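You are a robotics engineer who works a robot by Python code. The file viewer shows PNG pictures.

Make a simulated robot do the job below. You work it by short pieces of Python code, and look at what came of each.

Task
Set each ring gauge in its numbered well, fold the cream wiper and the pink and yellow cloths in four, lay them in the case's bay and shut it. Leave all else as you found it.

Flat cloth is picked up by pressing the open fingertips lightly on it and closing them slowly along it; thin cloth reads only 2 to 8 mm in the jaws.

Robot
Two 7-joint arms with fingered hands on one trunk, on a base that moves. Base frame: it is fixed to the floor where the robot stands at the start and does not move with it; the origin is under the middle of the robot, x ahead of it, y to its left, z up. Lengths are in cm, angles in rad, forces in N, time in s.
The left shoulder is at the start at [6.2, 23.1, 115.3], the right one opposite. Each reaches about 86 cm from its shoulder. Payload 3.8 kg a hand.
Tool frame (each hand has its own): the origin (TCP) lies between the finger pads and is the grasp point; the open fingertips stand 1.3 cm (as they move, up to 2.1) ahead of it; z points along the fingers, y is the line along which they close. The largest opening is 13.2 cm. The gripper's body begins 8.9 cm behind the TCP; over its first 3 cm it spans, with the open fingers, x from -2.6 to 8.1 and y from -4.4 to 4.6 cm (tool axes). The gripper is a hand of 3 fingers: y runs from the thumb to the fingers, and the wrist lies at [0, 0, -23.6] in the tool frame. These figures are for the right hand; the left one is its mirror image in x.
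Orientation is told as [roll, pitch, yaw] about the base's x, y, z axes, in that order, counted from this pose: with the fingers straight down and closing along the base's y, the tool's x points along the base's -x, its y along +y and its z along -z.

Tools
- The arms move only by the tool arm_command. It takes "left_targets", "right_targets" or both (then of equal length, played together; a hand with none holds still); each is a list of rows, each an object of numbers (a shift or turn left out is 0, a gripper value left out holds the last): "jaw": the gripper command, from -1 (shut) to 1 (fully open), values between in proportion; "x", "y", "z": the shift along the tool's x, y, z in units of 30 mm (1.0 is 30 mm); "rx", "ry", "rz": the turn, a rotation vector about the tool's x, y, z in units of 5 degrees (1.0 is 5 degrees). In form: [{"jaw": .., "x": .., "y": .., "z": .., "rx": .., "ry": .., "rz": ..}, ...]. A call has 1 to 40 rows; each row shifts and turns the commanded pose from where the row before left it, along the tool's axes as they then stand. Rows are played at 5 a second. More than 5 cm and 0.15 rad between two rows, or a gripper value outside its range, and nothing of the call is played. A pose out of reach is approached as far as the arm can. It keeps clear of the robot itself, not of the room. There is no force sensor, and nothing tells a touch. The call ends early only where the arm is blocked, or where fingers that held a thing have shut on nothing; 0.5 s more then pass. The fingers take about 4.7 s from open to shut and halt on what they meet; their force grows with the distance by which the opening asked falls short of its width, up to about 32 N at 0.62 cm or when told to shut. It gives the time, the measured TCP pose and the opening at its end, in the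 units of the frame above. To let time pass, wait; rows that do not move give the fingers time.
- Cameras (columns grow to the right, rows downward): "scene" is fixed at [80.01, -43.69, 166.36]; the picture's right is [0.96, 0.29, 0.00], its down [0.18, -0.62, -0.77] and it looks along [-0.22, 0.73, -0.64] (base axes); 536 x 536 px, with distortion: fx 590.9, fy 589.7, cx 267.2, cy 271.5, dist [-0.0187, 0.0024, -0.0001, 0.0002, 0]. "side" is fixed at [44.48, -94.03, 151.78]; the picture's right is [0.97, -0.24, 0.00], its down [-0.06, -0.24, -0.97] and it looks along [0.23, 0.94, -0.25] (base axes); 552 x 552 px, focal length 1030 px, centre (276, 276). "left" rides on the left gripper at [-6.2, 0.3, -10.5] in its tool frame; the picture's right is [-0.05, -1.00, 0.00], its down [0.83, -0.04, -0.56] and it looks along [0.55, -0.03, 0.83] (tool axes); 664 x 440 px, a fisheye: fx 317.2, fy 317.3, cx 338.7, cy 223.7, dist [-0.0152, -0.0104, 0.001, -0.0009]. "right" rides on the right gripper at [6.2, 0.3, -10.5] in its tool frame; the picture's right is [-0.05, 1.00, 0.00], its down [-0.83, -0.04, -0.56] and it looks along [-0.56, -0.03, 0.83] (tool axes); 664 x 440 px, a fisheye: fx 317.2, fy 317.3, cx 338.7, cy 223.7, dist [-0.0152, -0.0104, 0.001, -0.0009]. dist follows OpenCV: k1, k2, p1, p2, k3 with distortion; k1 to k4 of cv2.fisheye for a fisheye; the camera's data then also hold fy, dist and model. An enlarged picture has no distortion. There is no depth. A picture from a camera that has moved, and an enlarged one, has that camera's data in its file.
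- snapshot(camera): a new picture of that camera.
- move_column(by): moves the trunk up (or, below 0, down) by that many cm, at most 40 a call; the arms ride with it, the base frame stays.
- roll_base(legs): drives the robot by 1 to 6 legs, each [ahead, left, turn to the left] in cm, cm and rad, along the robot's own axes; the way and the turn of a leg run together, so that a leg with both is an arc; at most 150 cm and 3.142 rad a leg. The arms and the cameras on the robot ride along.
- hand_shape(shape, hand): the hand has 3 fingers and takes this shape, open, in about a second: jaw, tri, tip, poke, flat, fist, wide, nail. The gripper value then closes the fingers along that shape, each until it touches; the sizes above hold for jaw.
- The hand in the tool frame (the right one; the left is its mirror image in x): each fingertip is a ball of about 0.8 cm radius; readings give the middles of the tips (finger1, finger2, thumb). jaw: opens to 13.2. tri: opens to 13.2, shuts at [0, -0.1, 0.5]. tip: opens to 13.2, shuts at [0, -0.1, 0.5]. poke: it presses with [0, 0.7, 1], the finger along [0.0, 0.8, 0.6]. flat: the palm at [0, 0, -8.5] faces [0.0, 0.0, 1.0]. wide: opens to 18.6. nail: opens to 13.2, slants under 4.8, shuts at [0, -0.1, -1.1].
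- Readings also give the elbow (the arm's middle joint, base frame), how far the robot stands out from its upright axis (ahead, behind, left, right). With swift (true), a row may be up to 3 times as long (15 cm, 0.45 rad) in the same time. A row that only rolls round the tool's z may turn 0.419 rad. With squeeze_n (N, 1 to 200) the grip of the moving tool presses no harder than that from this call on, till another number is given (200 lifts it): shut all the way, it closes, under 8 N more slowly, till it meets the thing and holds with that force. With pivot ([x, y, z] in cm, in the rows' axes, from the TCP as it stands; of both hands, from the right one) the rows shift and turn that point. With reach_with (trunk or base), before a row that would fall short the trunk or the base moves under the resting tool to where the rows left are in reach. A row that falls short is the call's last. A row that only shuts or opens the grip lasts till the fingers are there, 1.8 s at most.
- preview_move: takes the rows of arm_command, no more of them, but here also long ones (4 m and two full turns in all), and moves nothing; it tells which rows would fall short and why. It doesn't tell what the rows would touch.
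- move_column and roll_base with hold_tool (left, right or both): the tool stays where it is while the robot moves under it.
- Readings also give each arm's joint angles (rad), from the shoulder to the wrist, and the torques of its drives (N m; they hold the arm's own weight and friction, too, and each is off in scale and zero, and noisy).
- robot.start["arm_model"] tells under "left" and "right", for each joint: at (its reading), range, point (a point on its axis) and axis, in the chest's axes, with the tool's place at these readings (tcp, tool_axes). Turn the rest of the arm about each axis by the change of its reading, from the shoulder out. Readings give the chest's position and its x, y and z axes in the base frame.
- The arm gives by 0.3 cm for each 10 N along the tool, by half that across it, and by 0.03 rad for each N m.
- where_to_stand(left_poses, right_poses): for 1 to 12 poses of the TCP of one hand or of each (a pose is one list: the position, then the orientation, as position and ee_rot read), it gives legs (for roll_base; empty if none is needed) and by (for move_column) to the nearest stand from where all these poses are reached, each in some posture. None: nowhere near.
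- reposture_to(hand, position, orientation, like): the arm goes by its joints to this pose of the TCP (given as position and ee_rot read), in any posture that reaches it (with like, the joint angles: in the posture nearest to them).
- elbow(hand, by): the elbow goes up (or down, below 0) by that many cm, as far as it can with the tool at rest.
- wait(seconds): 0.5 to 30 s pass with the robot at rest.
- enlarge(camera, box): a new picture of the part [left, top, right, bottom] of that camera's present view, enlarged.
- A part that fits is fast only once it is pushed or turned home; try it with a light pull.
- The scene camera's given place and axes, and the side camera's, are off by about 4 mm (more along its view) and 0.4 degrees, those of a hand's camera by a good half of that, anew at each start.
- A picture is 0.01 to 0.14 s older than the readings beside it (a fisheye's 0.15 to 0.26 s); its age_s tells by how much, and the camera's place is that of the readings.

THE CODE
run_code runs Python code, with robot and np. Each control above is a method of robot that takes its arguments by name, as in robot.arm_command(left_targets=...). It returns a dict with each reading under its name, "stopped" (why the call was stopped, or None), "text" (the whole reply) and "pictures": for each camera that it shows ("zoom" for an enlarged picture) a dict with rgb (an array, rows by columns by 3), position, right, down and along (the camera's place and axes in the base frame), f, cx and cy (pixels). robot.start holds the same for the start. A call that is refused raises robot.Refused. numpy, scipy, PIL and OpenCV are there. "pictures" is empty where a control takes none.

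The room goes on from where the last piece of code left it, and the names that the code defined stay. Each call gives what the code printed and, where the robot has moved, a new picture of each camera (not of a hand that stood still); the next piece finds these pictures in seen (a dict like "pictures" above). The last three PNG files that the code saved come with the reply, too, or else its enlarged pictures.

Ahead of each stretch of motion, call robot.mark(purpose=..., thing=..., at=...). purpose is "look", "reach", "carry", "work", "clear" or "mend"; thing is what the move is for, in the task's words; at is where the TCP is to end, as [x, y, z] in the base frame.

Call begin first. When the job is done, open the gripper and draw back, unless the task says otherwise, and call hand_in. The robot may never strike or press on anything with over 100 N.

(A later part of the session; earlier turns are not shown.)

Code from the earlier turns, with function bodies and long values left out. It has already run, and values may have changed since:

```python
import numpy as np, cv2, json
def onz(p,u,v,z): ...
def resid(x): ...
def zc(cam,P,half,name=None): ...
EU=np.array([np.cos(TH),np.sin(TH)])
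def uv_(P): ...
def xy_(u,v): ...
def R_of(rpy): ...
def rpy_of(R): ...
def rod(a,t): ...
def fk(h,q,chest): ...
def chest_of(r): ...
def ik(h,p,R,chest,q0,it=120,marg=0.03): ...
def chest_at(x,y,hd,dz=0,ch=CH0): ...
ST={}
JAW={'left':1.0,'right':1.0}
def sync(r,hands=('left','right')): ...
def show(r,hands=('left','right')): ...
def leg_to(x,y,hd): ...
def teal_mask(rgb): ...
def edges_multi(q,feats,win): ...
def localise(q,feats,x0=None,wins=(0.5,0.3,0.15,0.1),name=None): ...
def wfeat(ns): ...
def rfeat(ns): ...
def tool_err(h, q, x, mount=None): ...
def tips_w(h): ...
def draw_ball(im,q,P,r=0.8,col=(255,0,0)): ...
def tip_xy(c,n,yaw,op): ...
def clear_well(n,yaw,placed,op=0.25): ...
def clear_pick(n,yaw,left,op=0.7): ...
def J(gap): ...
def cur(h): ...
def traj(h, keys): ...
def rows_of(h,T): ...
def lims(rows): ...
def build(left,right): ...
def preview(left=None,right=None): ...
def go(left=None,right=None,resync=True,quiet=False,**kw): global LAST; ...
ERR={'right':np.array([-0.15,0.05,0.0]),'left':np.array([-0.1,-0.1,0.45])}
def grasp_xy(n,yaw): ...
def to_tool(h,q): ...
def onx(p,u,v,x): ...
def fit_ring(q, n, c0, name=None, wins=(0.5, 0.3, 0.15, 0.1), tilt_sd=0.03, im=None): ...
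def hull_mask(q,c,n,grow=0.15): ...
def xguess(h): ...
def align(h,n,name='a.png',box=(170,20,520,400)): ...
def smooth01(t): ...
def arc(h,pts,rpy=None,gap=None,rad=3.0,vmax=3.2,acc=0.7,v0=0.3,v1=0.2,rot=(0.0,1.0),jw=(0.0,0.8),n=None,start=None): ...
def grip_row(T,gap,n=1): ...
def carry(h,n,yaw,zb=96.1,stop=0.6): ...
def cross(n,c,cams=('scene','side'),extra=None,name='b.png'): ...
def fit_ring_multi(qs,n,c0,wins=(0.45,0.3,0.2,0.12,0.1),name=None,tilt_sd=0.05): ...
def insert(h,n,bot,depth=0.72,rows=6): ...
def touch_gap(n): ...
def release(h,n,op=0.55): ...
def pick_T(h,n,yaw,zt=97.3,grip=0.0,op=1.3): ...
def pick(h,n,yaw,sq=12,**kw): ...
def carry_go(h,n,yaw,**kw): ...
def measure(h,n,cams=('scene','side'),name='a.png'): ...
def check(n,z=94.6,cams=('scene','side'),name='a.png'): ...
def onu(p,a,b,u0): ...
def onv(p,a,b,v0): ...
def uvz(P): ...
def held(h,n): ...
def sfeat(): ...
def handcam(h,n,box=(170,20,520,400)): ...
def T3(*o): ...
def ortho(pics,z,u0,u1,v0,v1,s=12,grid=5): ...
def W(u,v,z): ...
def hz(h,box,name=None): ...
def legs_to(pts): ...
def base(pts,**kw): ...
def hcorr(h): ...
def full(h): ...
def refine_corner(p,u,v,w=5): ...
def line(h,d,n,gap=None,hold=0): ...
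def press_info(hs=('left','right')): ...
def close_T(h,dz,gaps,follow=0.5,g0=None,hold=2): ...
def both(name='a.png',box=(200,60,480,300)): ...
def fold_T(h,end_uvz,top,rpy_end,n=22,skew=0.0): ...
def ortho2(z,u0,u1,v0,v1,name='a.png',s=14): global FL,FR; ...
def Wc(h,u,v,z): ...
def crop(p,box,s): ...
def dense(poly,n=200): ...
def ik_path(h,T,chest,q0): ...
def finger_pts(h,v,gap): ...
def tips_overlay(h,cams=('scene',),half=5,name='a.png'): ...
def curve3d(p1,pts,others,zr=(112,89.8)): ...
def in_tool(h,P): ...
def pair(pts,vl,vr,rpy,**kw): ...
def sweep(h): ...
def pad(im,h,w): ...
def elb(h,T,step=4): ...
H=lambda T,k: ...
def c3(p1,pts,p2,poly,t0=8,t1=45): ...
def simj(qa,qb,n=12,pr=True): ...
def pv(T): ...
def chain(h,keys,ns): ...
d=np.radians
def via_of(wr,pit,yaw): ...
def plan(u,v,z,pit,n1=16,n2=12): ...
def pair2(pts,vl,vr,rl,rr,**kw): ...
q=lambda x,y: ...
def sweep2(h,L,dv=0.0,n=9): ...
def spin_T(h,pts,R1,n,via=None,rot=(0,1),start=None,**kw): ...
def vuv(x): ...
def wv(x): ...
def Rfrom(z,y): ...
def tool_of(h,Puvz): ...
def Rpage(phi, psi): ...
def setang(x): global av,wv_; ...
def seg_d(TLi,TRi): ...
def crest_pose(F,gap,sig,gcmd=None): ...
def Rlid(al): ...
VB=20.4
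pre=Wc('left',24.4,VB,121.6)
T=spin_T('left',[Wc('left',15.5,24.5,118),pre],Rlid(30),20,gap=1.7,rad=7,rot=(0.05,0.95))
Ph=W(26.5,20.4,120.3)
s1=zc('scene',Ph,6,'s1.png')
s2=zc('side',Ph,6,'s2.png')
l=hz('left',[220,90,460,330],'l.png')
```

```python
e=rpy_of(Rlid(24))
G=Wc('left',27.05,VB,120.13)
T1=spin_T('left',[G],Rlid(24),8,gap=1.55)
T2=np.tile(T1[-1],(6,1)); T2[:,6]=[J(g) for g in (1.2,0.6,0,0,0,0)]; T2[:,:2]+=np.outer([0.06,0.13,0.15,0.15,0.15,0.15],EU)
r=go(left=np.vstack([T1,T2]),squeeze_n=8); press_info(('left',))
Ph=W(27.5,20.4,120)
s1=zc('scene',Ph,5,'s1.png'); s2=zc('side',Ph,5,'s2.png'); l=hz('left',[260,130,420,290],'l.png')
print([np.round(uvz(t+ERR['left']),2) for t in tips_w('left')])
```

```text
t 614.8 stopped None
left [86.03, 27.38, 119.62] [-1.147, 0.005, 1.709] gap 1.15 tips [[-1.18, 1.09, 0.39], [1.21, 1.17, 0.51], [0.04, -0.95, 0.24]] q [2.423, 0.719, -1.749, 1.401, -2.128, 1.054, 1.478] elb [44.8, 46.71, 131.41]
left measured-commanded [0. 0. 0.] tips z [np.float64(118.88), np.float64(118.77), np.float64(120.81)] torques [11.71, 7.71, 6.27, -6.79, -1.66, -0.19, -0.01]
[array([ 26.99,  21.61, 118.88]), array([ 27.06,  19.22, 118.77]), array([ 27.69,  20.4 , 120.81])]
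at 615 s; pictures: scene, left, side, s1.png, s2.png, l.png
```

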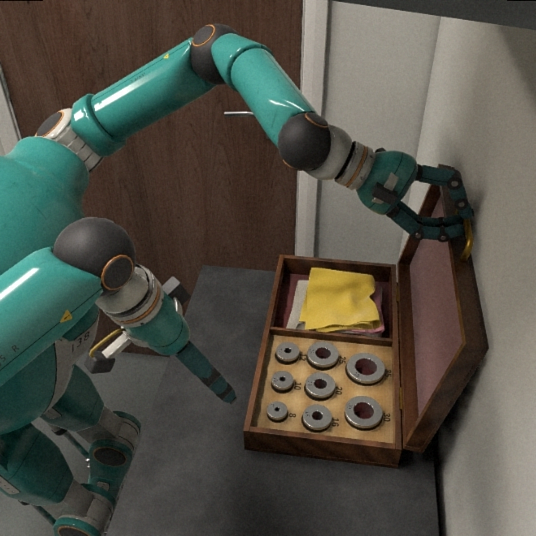

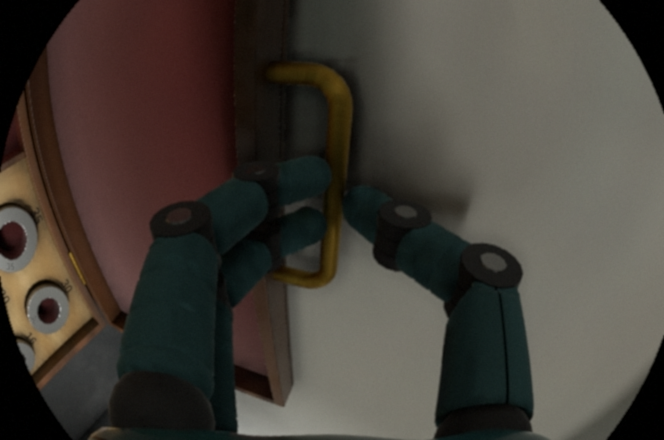

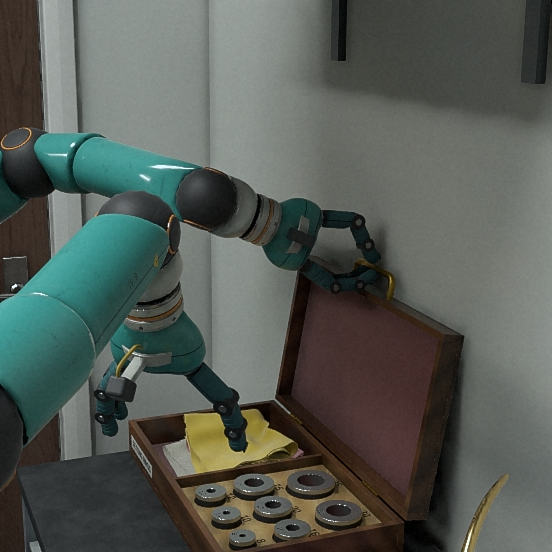

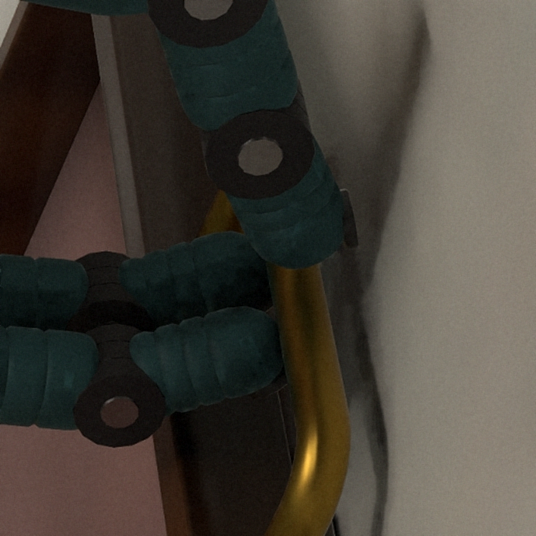

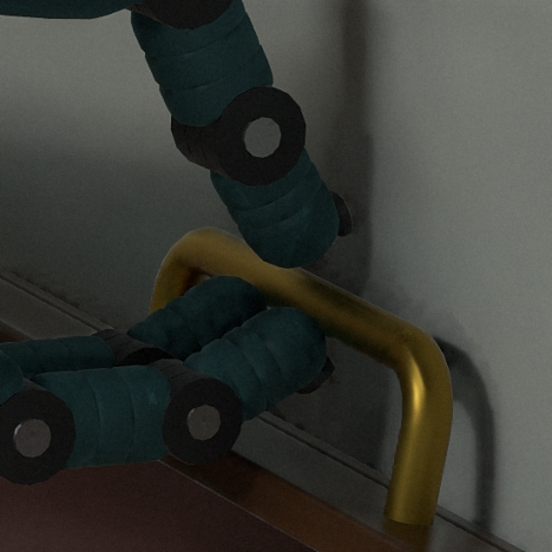

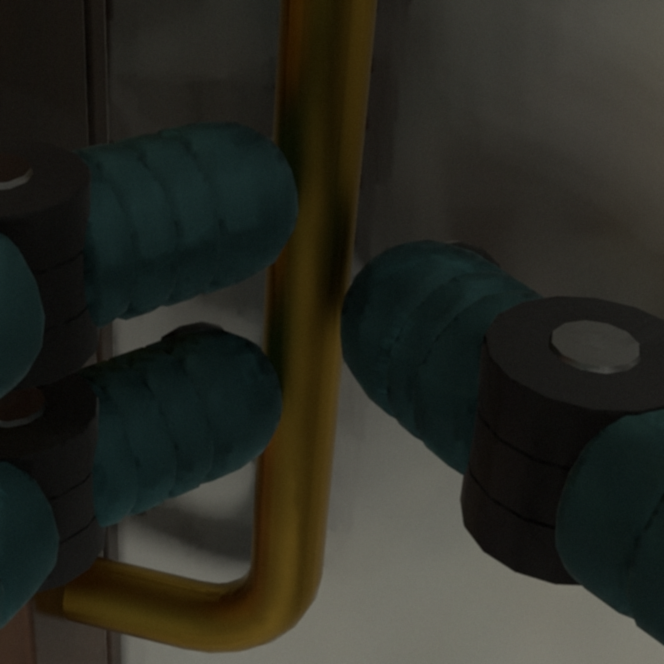

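```python
Hc=np.array([22.28,95.05]); B0=np.array([27.92,119.87]); RB=np.linalg.norm(B0-Hc); beta0=np.degrees(np.arctan2(B0[1]-Hc[1],-(B0[0]-Hc[0]))); print(RB,beta0)
def barP(beta,R=RB): return np.array(W(Hc[0]-R*np.cos(d(beta)),VB,Hc[1]+R*np.sin(d(beta))))
c=cur('left'); off0=R_of(c[3:6]).T@(barP(beta0)-(c[:3]+ERR['left'])); print('bar in tool',off0)
def lid_pose(beta,al,off,jaw,R=RB):
    Rm=Rlid(al); return np.r_[barP(beta,R)-Rm@off-ERR['left'],rpy_of(Rm),jaw]
n=18; f=smooth01(np.arange(1,n+1)/n)
T=np.array([lid_pose(beta0+(73-beta0)*x,24-8*x,off0,-1) for x in f])
elb('left',T,6)
robot.mark(purpose='work',thing="case's lid",at=list(map(float,lid_pose(3,50,off0,-1)[:3])))
r=go(left=T); press_info(('left',))
Ph=barP(73)
s1=zc('scene',Ph,5,'s1.png'); s2=zc('side',Ph,5,'s2.png'); l=hz('left',[220,90,460,330],'l.png')
print([np.round(uvz(t+ERR['left']),2) for t in tips_w('left')],uvz(Ph))
```

```text
25.452740520423344 102.80227053103313
bar in tool [ 0.04 -0.19  0.84]
left 5 [ 2.4   0.78 -1.66  1.58 -2.24  1.19  1.56] 0.0 elb [-11.32  47.57 131.22] wr [  1.65  20.72 128.94]
left 11 [ 2.44  0.84 -1.66  1.87 -2.32  1.35  1.75] 0.01 elb [-12.51  49.23 132.52] wr [ -5.26  20.72 127.16]
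left 17 [ 2.47  0.85 -1.68  2.01 -2.36  1.44  1.86] 0.01 elb [-12.98  49.34 133.17] wr [ -8.85  20.72 125.53]
t 619.1 stopped None
left [73.12, 25.55, 119.08] [-1.297, -0.005, 1.714] gap 0.0 tips [[-1.14, 0.4, 0.48], [1.18, 0.38, 0.49], [-0.03, -0.51, 0.25]] q [2.532, 0.836, -1.768, 2.004, -2.34, 1.393, 1.904] elb [41.7, 49.28, 134.79]
left measured-commanded [0. 0. 0.] tips z [np.float64(118.99), np.float64(119.0), np.float64(119.92)] torques [9.37, 5.53, 5.99, -5.11, -1.03, 0.17, 0.01]
[array([ 14.39,  21.57, 118.99]), array([ 14.41,  19.25, 119.  ]), array([ 14.42,  20.45, 119.92])] [ 14.84  20.4  119.39]
at 619 s; pictures: scene, left, side, s1.png, s2.png, l.png
```

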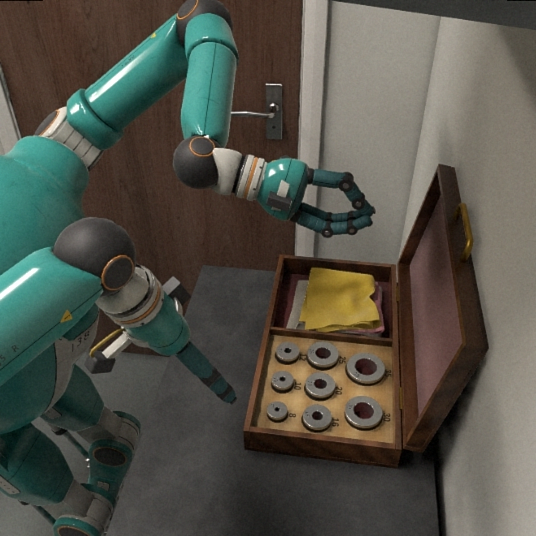

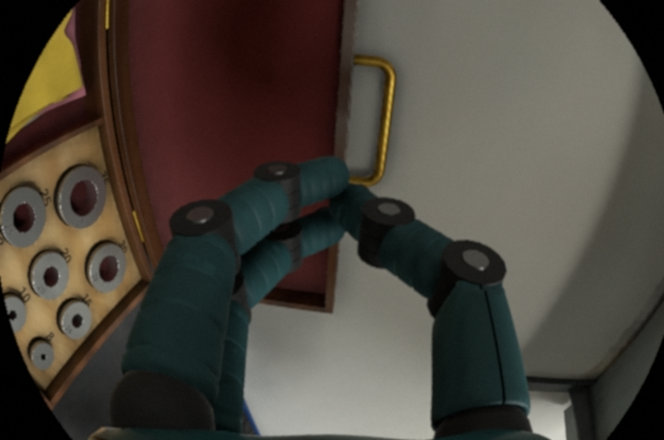

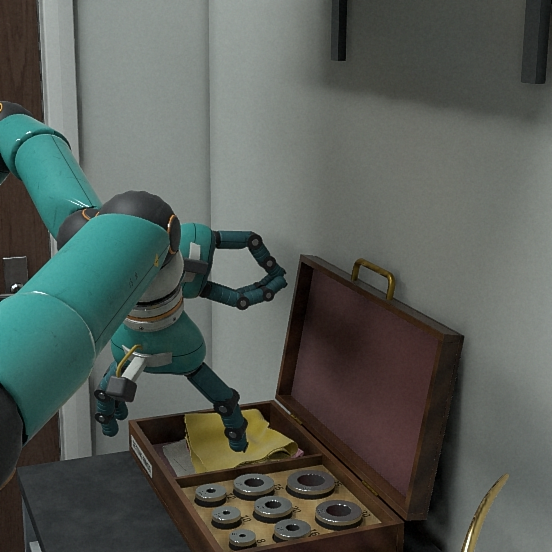

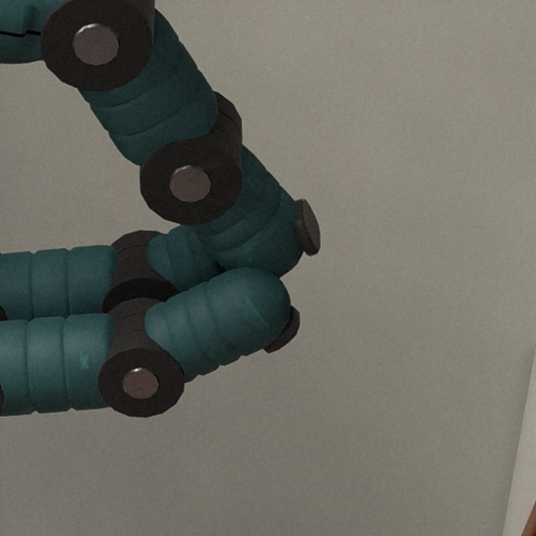

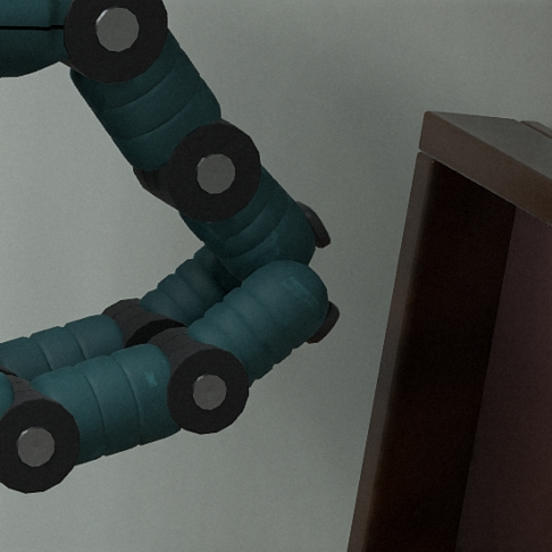

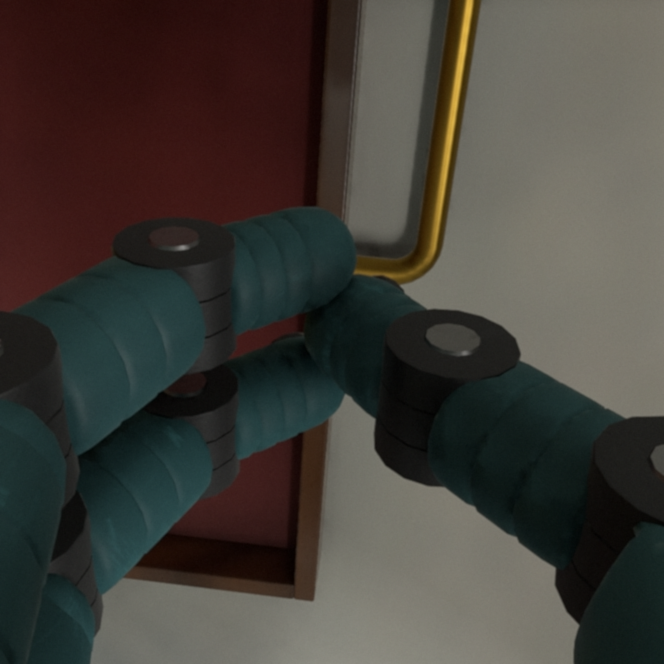

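```python
def thumb_pose(Tuz,al,gap,jaw=None):
    Rm=Rlid(al); p=np.array(W(Tuz[0],VB,Tuz[1]))+Rm[:,1]*(gap/2+0.92)-Rm[:,2]*0.37-ERR['left']
    return np.r_[p,rpy_of(Rm),J(gap) if jaw is None else jaw]
Pa=thumb_pose((28.0,121.55),30,1.55); Pb=thumb_pose((28.12,121.2),30,1.35); Pc=thumb_pose((28.15,120.8),30,1.2)
robot.mark(purpose='mend',thing="case's lid",at=list(map(float,Pc[:3])))
T1=spin_T('left',[Pa[:3]-3.5*Rlid(18)[:,2],Pa[:3]],Rlid(30),14,gap=1.55,rad=3,rot=(0,0.8),jw=(0,0.3))
T=np.vstack([T1,Pb,(Pb+Pc)/2,Pc,Pc])
r=go(left=T,squeeze_n=25,resync=False); press_info(('left',))
Ph=W(27.5,20.4,120)
s1=zc('scene',Ph,5,'s1.png'); s2=zc('side',Ph,5,'s2.png'); l=hz('left',[260,130,420,290],'l.png')
print([np.round(uvz(t+ERR['left']),2) for t in tips_w('left')])
```

```text
t 622.8 stopped None
left [85.97, 27.28, 119.21] [-1.045, 0.003, 1.707] gap 1.29 tips [[-1.19, 1.4, 0.5], [1.18, 1.39, 0.48], [0.02, -1.52, 0.34]] q [2.421, 0.698, -1.728, 1.318, -1.974, 1.059, 1.342] elb [44.99, 46.0, 131.6]
left measured-commanded [-0.06 -0.06 -0.04] tips z [np.float64(118.16), np.float64(118.19), np.float64(120.77)] torques [10.84, 6.8, 5.24, -5.16, -0.95, -0.19, 0.04]
[array([ 26.74,  21.54, 118.16]), array([ 26.72,  19.17, 118.19]), array([ 28.06,  20.33, 120.77])]
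at 623 s; pictures: scene, left, side, s1.png, s2.png, l.png
```

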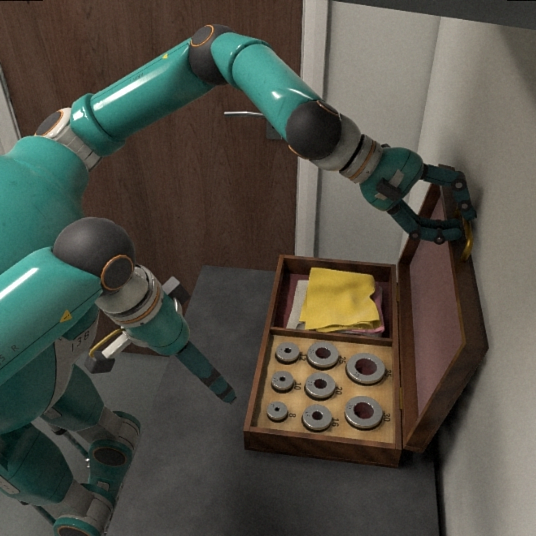

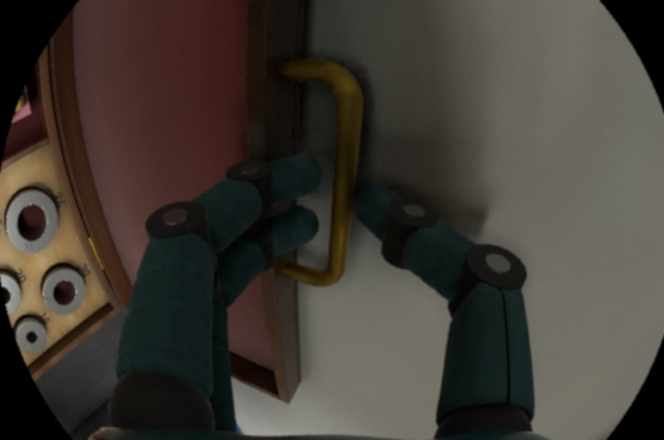

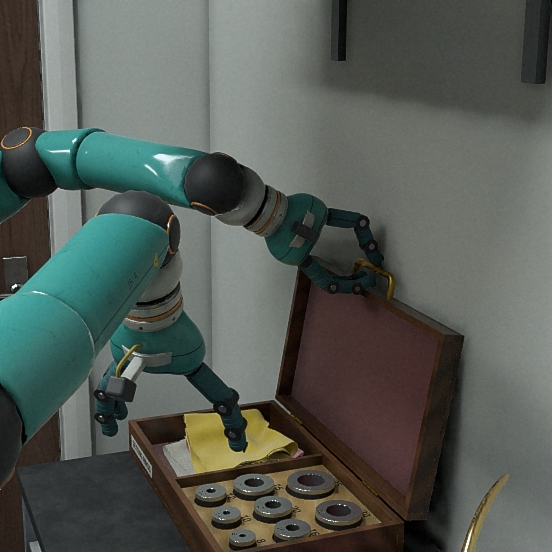

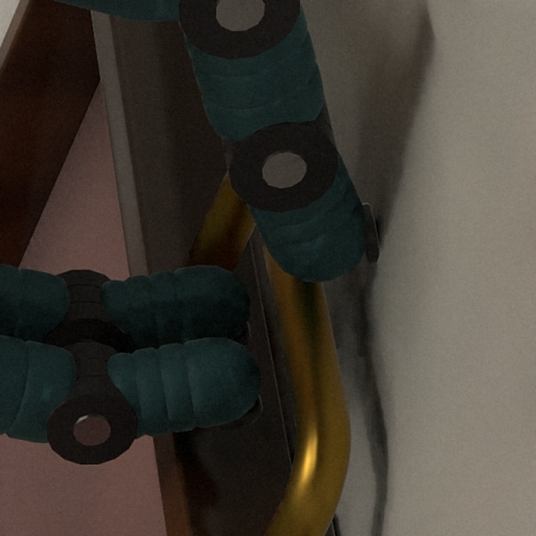

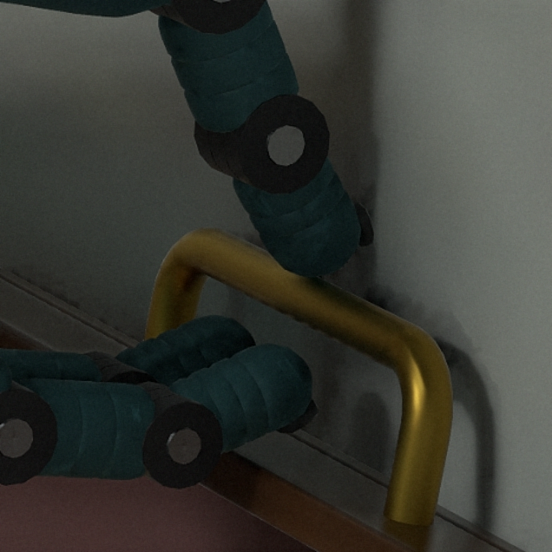

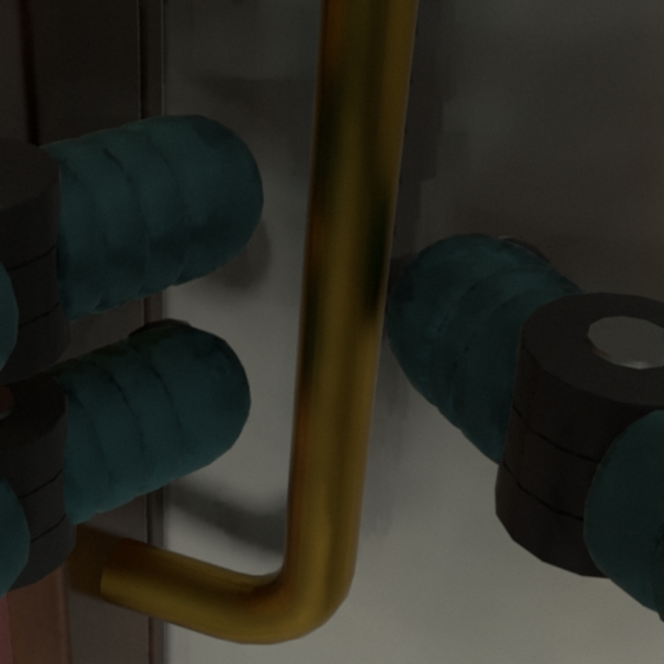

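```python
print('thumb',T3((s1,320,236),(s2,313,229),(l,467,313)))
print('finger',T3((s1,214,381),(s2,267,388),(l,176,393)))
c3(l,[(362,60),(350,200),(340,313),(330,450)],s1,[(285,190),(297,290),(310,360),(322,420)],t0=8,t1=30)
l2=hz('left',[335,180,390,235],'l2.png'); s3=zc('side',W(28,20.4,120.4),2.2,'s3.png'); s4=zc('scene',W(28.4,20.4,120.6),2,'s4.png')
```

```text
thumb (array([ 28.14,  20.4 , 120.88]), [0.01, 0.02, 0.03])
finger (array([ 26.69,  19.24, 118.35]), [0.05, 0.02, 0.05])
(362, 60) [ 28.19  22.66 119.41] 0.2
(350, 200) [ 28.12  21.23 119.44] 0.2
(340, 313) [ 28.1   19.91 119.44] 0.1
(330, 450) [ 28.09  18.08 119.45] 0.1
at 623 s; pictures: l2.png, s3.png, s4.png
```

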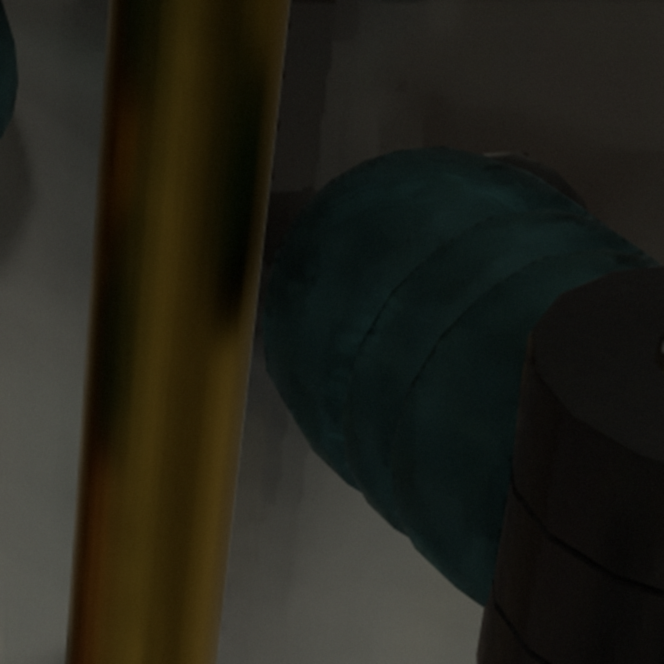

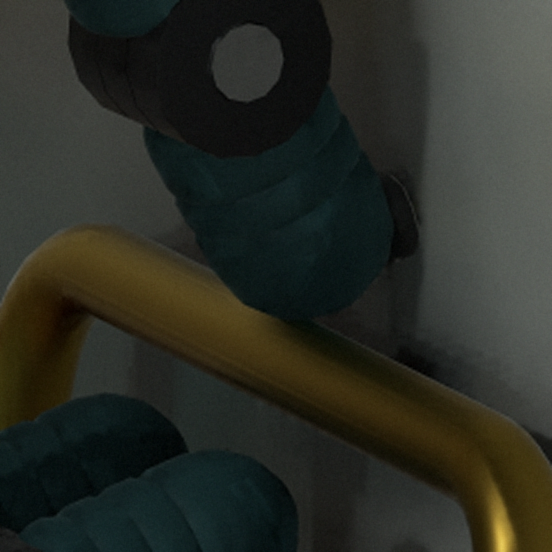

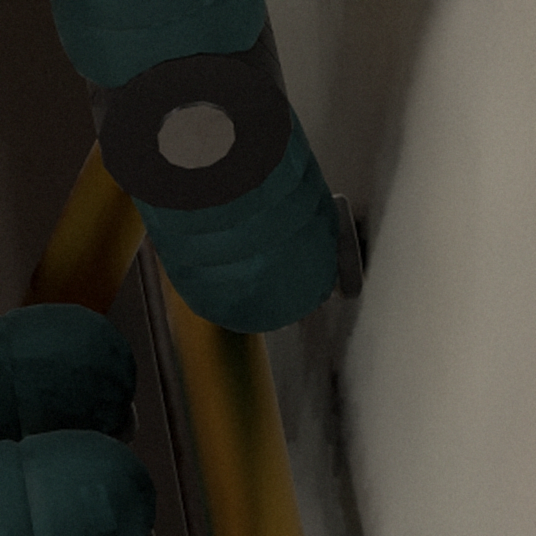

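```python
B0=np.array([28.0,119.5]); RB=np.linalg.norm(B0-Hc); beta0=np.degrees(np.arctan2(B0[1]-Hc[1],-(B0[0]-Hc[0]))); print(RB,beta0)
Pd=Pc.copy(); Pd[:3]+=np.r_[0.03*EU,-0.30]; Pd[6]=J(0.8)
base_off=Pd[:3]-barP(beta0,RB)
def drag_pose(beta):
    t=Pd.copy(); t[:3]=barP(beta,RB)+base_off+np.r_[EU*(-0.0075*(beta0-beta)),0]; return t
n=8; f=smooth01(np.arange(1,n+1)/n)
T=np.vstack([(Pc+Pd)/2,Pd,Pd,[drag_pose(beta0-7*x) for x in f]]); T[0,6]=J(0.8)
robot.mark(purpose='work',thing="case's lid",at=list(map(float,lid_pose(3,50,off0,-1)[:3])))
r=go(left=T,resync=False); press_info(('left',))
Ph=barP(beta0-7,RB)
s1=zc('scene',Ph,5,'s1.png'); s2=zc('side',Ph,5,'s2.png'); l=hz('left',[260,130,420,290],'l.png')
print([np.round(uvz(t+ERR['left']),2) for t in tips_w('left')],uvz(Ph))
```

```text
25.110175228381024 103.16735361165831
t 625.3 stopped None
left [83.11, 26.91, 119.5] [-1.044, 0.003, 1.708] gap 0.7 tips [[-1.22, 1.22, 0.5], [1.23, 1.18, 0.51], [0.01, -1.33, 0.37]] q [2.452, 0.749, -1.719, 1.454, -1.991, 1.115, 1.417] elb [43.89, 47.29, 132.6]
left measured-commanded [ 0.1  -0.01  0.04] tips z [np.float64(118.61), np.float64(118.65), np.float64(120.88)] torques [10.99, 5.97, 6.11, -5.25, -0.8, -0.1, -0.01]
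[array([ 23.94,  21.6 , 118.61]), array([ 23.97,  19.15, 118.65]), array([ 25.11,  20.37, 120.88])] [ 24.98  20.4  120.01]
at 625 s; pictures: scene, left, side, s1.png, s2.png, l.png
```

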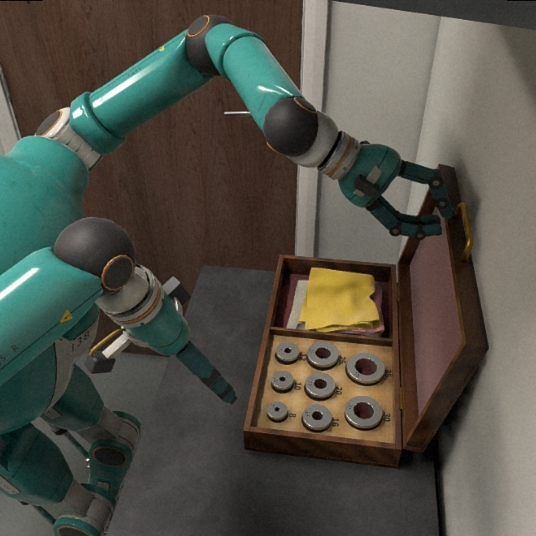

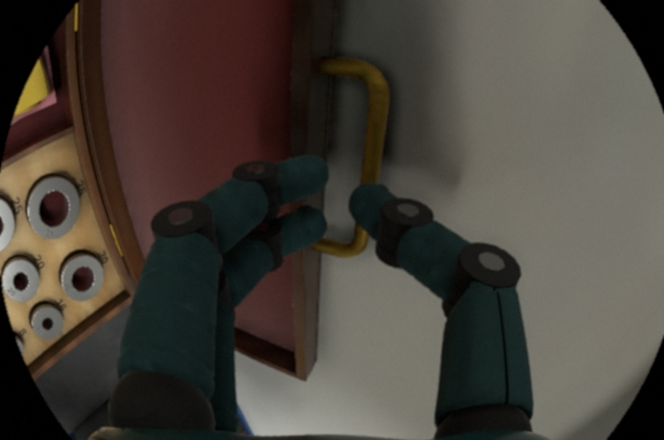

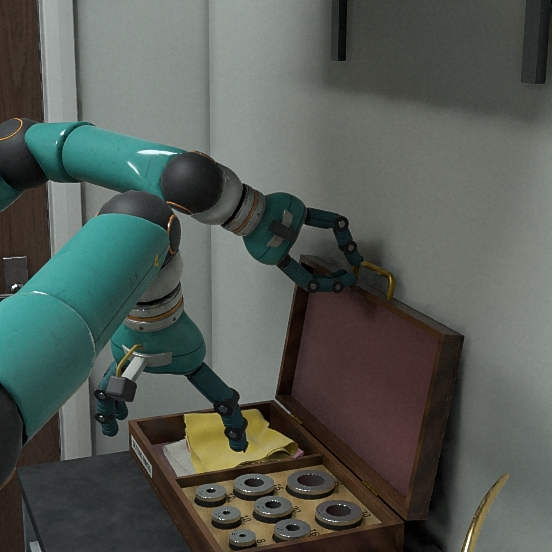

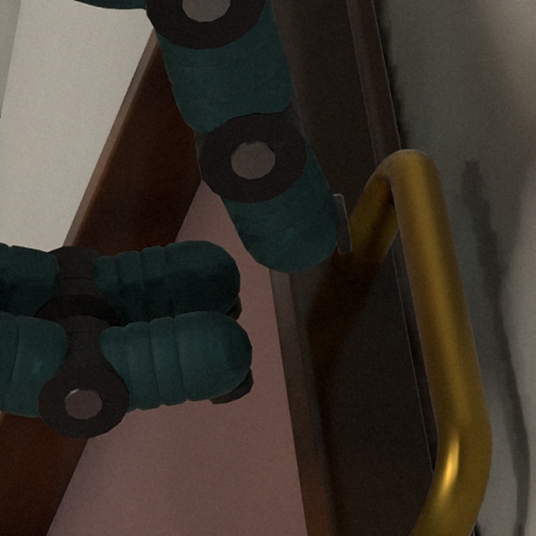

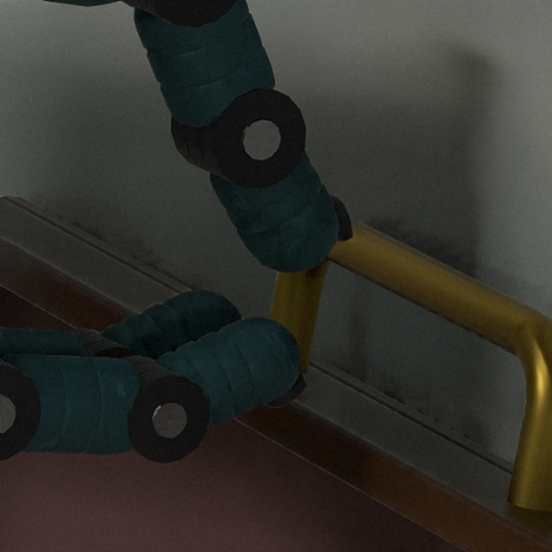

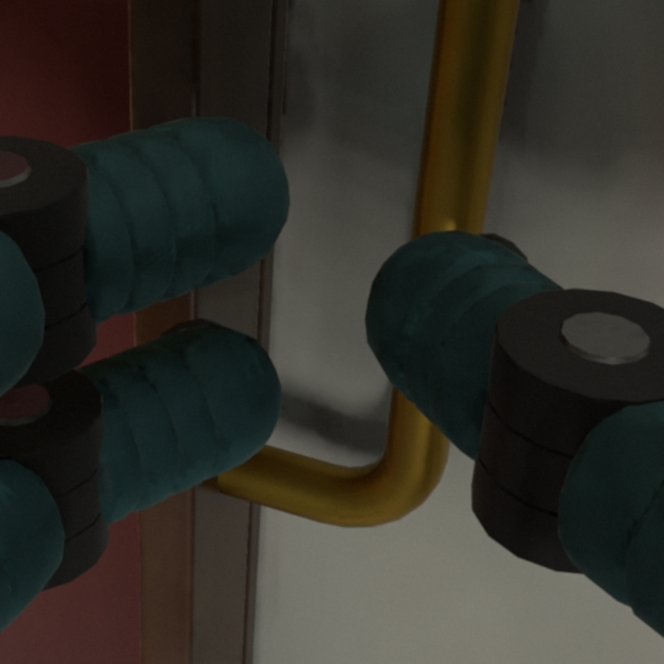

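```python
VR=7.5
RrL=Rlid(10)
preR=Wc('right',23.0,VR,117.2)
TR=spin_T('right',[Wc('right',10,4,116),preR],RrL,24,gap=2.6,rad=8,rot=(0,0.9))
bw=uvz(barP(90,RB)); print(bw)
PW=np.r_[Wc('left',bw[0]+1.0,VB,bw[2]+0.3),rpy_of(Rlid(45)),J(2.55)]
TL=spin_T('left',[PW[:3]],Rlid(45),10,gap=2.55); TL=np.vstack([np.tile(np.r_[cur('left'),JAW['left']],(14,1)),TL])
elb('right',TR,4); preview(left=TL,right=TR)
print([round(seg_d(TL[i],TR[i]),1) for i in range(0,24,3)])
```

```text
[ 22.28  20.4  120.16]
right 3 [ 2.15  1.64 -1.2   2.22  1.91 -1.38 -1.38] 0.0 elb [-26.07 -31.89 126.37] wr [-11.59  -6.72 133.53]
right 7 [ 2.18  1.47 -1.22  2.19  1.6  -1.41 -1.37] 0.0 elb [-21.5  -28.89 127.27] wr [-10.44  -1.74 133.19]
right 11 [ 2.21  1.31 -1.33  2.13  1.23 -1.39 -1.4 ] 0.0 elb [-17.6  -25.29 127.86] wr [ -8.07   2.9  130.84]
right 15 [ 2.16  1.18 -1.41  2.04  0.84 -1.35 -1.46] 0.0 elb [-14.36 -22.35 126.6 ] wr [ -4.57   5.91 126.7 ]
right 19 [ 2.07  1.1  -1.44  1.97  0.51 -1.3  -1.51] 0.0 elb [-12.31 -20.85 124.21] wr [ -1.71   7.06 122.49]
right 23 [ 2.02  1.06 -1.41  1.91  0.41 -1.27 -1.55] 0.0 elb [-11.47 -20.25 122.78] wr [ -0.18   7.4  121.31]
{'left_targets': (24, array([0.14, 0.03])), 'right_targets': (24, array([1.91, 0.08]))}
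every row is in reach
left fingertips at the last pose, as now bent (base frame): [[81.7, 27.9, 118.8], [82.0, 25.5, 118.8], [83.5, 27.0, 120.7]]
right fingertips at the last pose, as now bent (base frame): [[83.7, 12.3, 110.7], [83.2, 14.7, 110.7], [85.6, 13.8, 123.7]]
[np.float64(30.0), np.float64(28.1), np.float64(24.8), np.float64(21.3), np.float64(18.4), np.float64(16.8), np.float64(14.6), np.float64(13.7)]
at 625 s; pictures: scene, side
```

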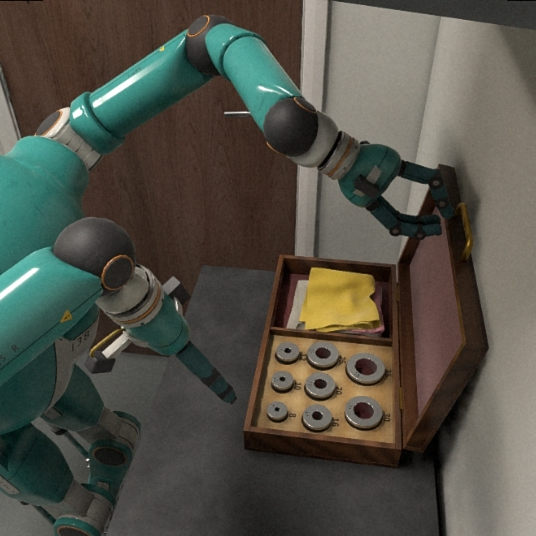

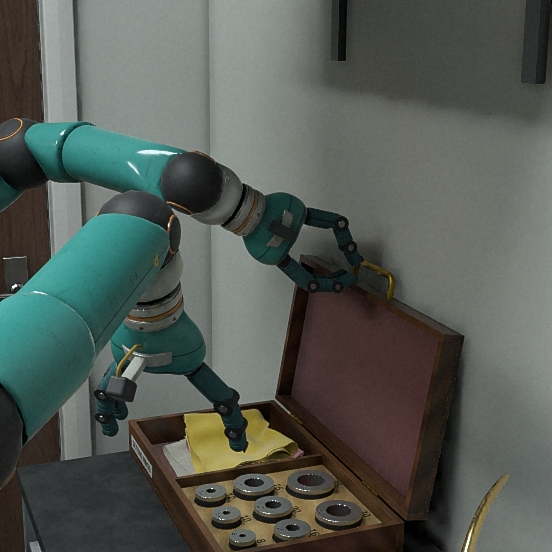

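```python
robot.mark(purpose='mend',thing="case's lid",at=list(map(float,Wc('right',26.6,VR,116.5))))
r=go(left=TL,right=TR)
Ph=W(25.5,VR,117)
s1=zc('scene',Ph,6,'s1.png'); s2=zc('side',Ph,6,'s2.png'); rr_=hz('right',[220,90,460,330],'r.png')
print([np.round(uvz(t+ERR['right']),2) for t in tips_w('right')],[np.round(uvz(t+ERR['left']),2) for t in tips_w('left')])
```

```text
t 630.4 stopped None
left [82.35, 26.78, 119.97] [-0.785, 0.002, 1.707] gap 2.33 tips [[-1.21, 2.12, 0.51], [1.22, 2.09, 0.51], [0.03, -2.13, 0.41]] q [2.461, 0.682, -1.637, 1.192, -1.646, 1.234, 1.08] elb [44.5, 45.09, 132.58]
right [84.01, 13.54, 117.19] [-1.393, -0.005, 1.71] gap 2.55 tips [[1.18, 2.19, 0.5], [-1.23, 2.15, 0.52], [-0.05, -2.21, 0.43]] q [2.197, 1.075, -1.635, 1.916, 0.452, -1.213, -1.412] elb [52.6, -18.02, 126.38]
[array([ 23.06,   6.23, 114.94]), array([ 23.08,   8.64, 114.99]), array([ 23.77,   7.44, 119.29])] [array([ 22.22,  21.57, 118.53]), array([ 22.23,  19.14, 118.55]), array([ 25.15,  20.32, 121.61])]
at 630 s; pictures: scene, right, left, side, s1.png, s2.png, r.png
```

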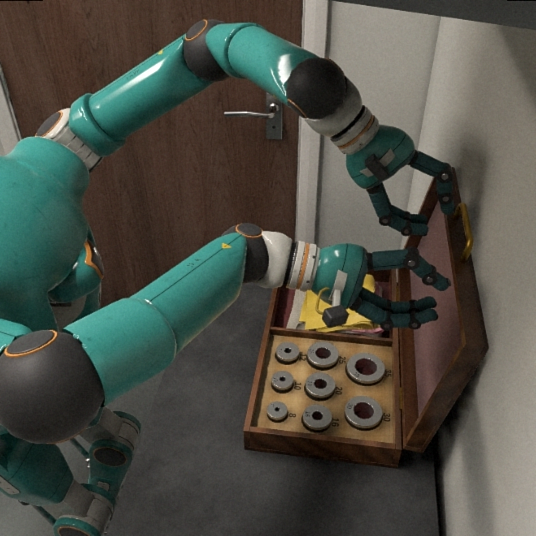

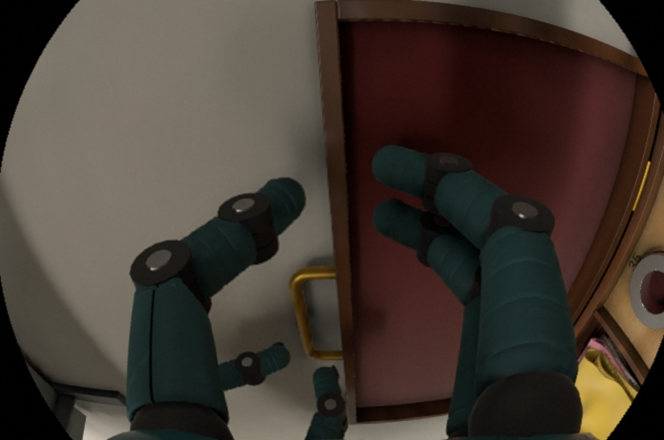

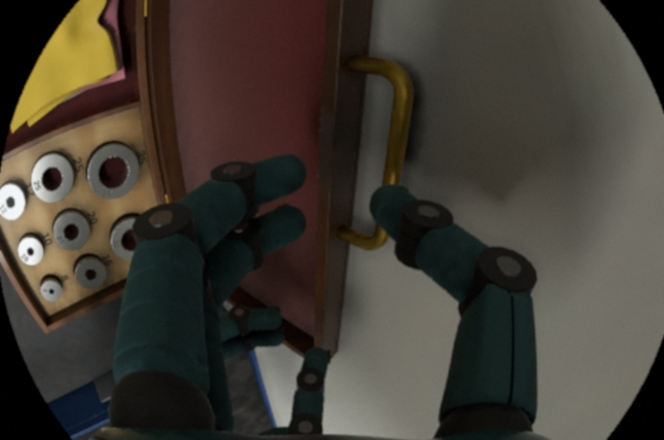

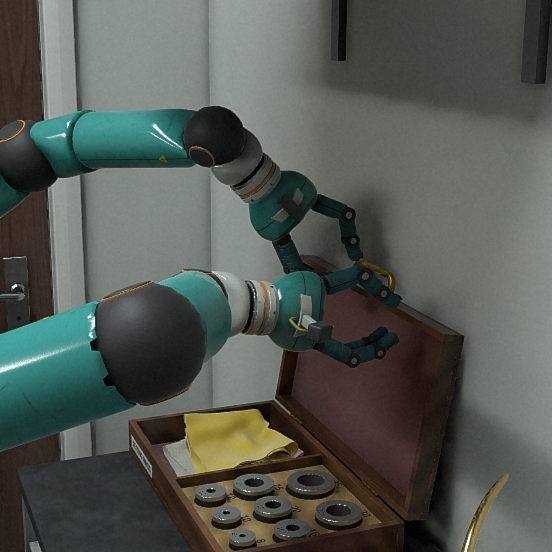

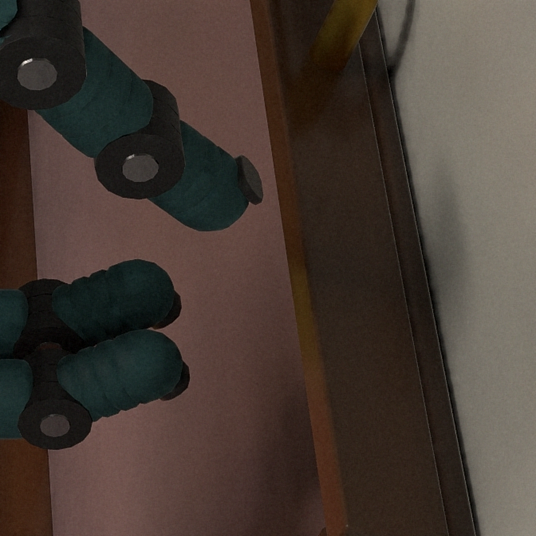

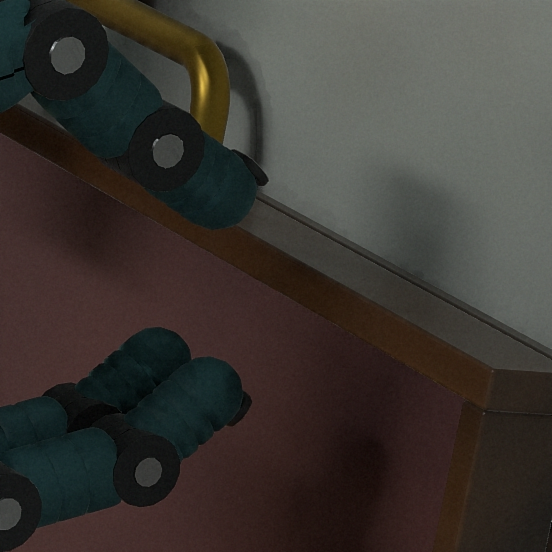

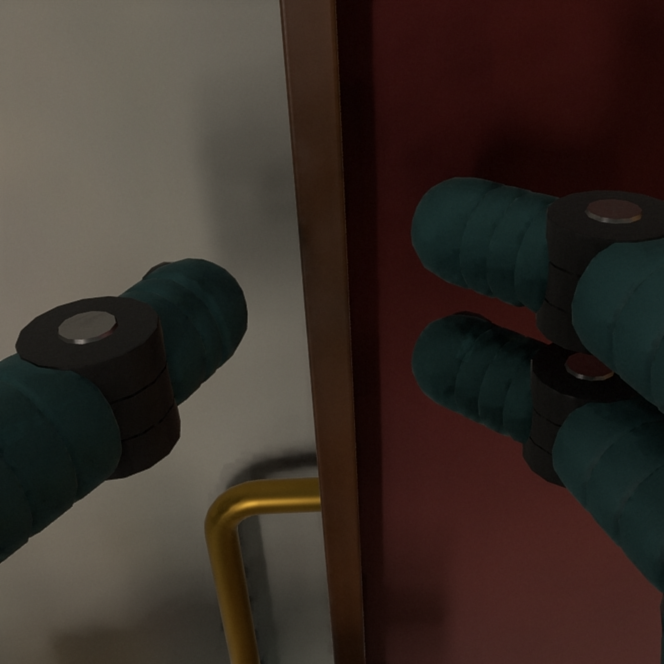

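```python
print('thumb',T3((s1,205,187),(s2,215,186),(rr_,192,313)))
print('finger',T3((s1,141,371),(s2,203,397),(rr_,465,232)))
print('rim corner',T3((s1,347,526),(s2,492,370)))
print('top edge'); c3(rr_,[(287,60),(300,220),(315,420)],s1,[(272,0),(298,200),(322,370),(347,526)],t0=8,t1=30)
print('low edge'); c3(rr_,[(337,60),(345,220),(353,420)],s1,[(250,0),(280,200),(305,380),(326,530)],t0=8,t1=30)
P=onz(s1,400,250,116.7); print('panel seam',uvz(P), 'outer',uvz(onz(s1,424,250,116.6)),'front',uvz(onz(s1,305,250,117.05)))
```

```text
thumb (array([ 23.78,   7.49, 119.17]), [0.08, 0.05, 0.09])
finger (array([ 23.04,   6.27, 114.91]), [0.03, 0.02, 0.02])
rim corner (array([ 26.32,   0.03, 117.05]), [0.01, 0.01])
top edge
(287, 60) [ 26.3    4.34 116.98] 0.6
(300, 220) [ 26.32   7.17 116.97] 0.5
(315, 420) [ 26.36  11.89 116.99] 0.6
low edge
(337, 60) [ 26.17   4.39 116.17] 0.3
(345, 220) [ 26.18   7.22 116.15] 0.6
(353, 420) [ 26.19  11.91 116.17] 0.6
panel seam [ 28.48   8.98 116.7 ] outer [ 29.03   9.17 116.6 ] front [ 26.31   8.28 117.05]
at 630 s; pictures: none, as the robot has not moved
```

```python
Gr=np.array([26.72,116.52]); Rr_=np.linalg.norm(Gr-Hc); br0=np.degrees(np.arctan2(Gr[1]-Hc[1],-(Gr[0]-Hc[0])))
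def rim_pose(db,jaw,depth=0):
    b=br0-db; Rm=Rlid(10-db)
    return np.r_[np.array(W(Hc[0]-Rr_*np.cos(d(b)),VR,Hc[1]+Rr_*np.sin(d(b))))+depth*Rm[:,2]-ERR['right'],rpy_of(Rm),jaw]
T1=arc('right',[rim_pose(0,0)[:3]],n=7,gap=2.2)
T2=np.array([rim_pose(0,J(g)) for g in (1.6,1.0,0.4,0,0,0)])
r=go(right=np.vstack([T1,T2]),squeeze_n=30,resync=False); press_info(('right',))
n=12; f=smooth01(np.arange(1,n+1)/n)
if ST['right_finger_gap']>0.4:
    robot.mark(purpose='work',thing="case's lid",at=list(map(float,rim_pose(13,-1)[:3])))
    r=go(right=np.array([rim_pose(13*x,-1) for x in f]),resync=False); press_info(('right',))
Ph=barP(90,RB)
s1=zc('scene',Ph,5,'s1.png'); s2=zc('side',Ph,5,'s2.png'); l=hz('left',[240,110,440,310],'l.png')
```

```text
t 633.5 stopped None
right [87.78, 14.27, 116.55] [-1.395, 0.003, 1.709] gap 1.29 tips [[1.13, 1.01, 0.36], [-1.22, 1.04, 0.24], [0.01, -1.04, 0.16]] q [2.164, 1.014, -1.639, 1.758, 0.438, -1.121, -1.445] elb [53.61, -16.3, 125.41]
right measured-commanded [0.05 0.1  0.03] tips z [np.float64(115.5), np.float64(115.48), np.float64(117.55)] torques [12.49, 2.97, 5.19, -2.3, -0.24, -0.33, 0.06]
t 636.1 stopped None
right [82.86, 13.59, 117.02] [-1.623, 0.0, 1.708] gap 1.26 tips [[1.13, 1.01, 0.36], [-1.22, 1.04, 0.24], [0.01, -1.04, 0.16]] q [2.101, 1.052, -1.669, 1.993, 0.094, -1.354, -1.253] elb [53.6, -17.8, 123.9]
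right measured-commanded [0.03 0.11 0.05] tips z [np.float64(116.03), np.float64(115.99), np.float64(118.07)] torques [10.91, 2.91, 4.63, -1.81, -0.06, -0.44, 0.02]
at 636 s; pictures: scene, right, side, s1.png, s2.png, l.png
```

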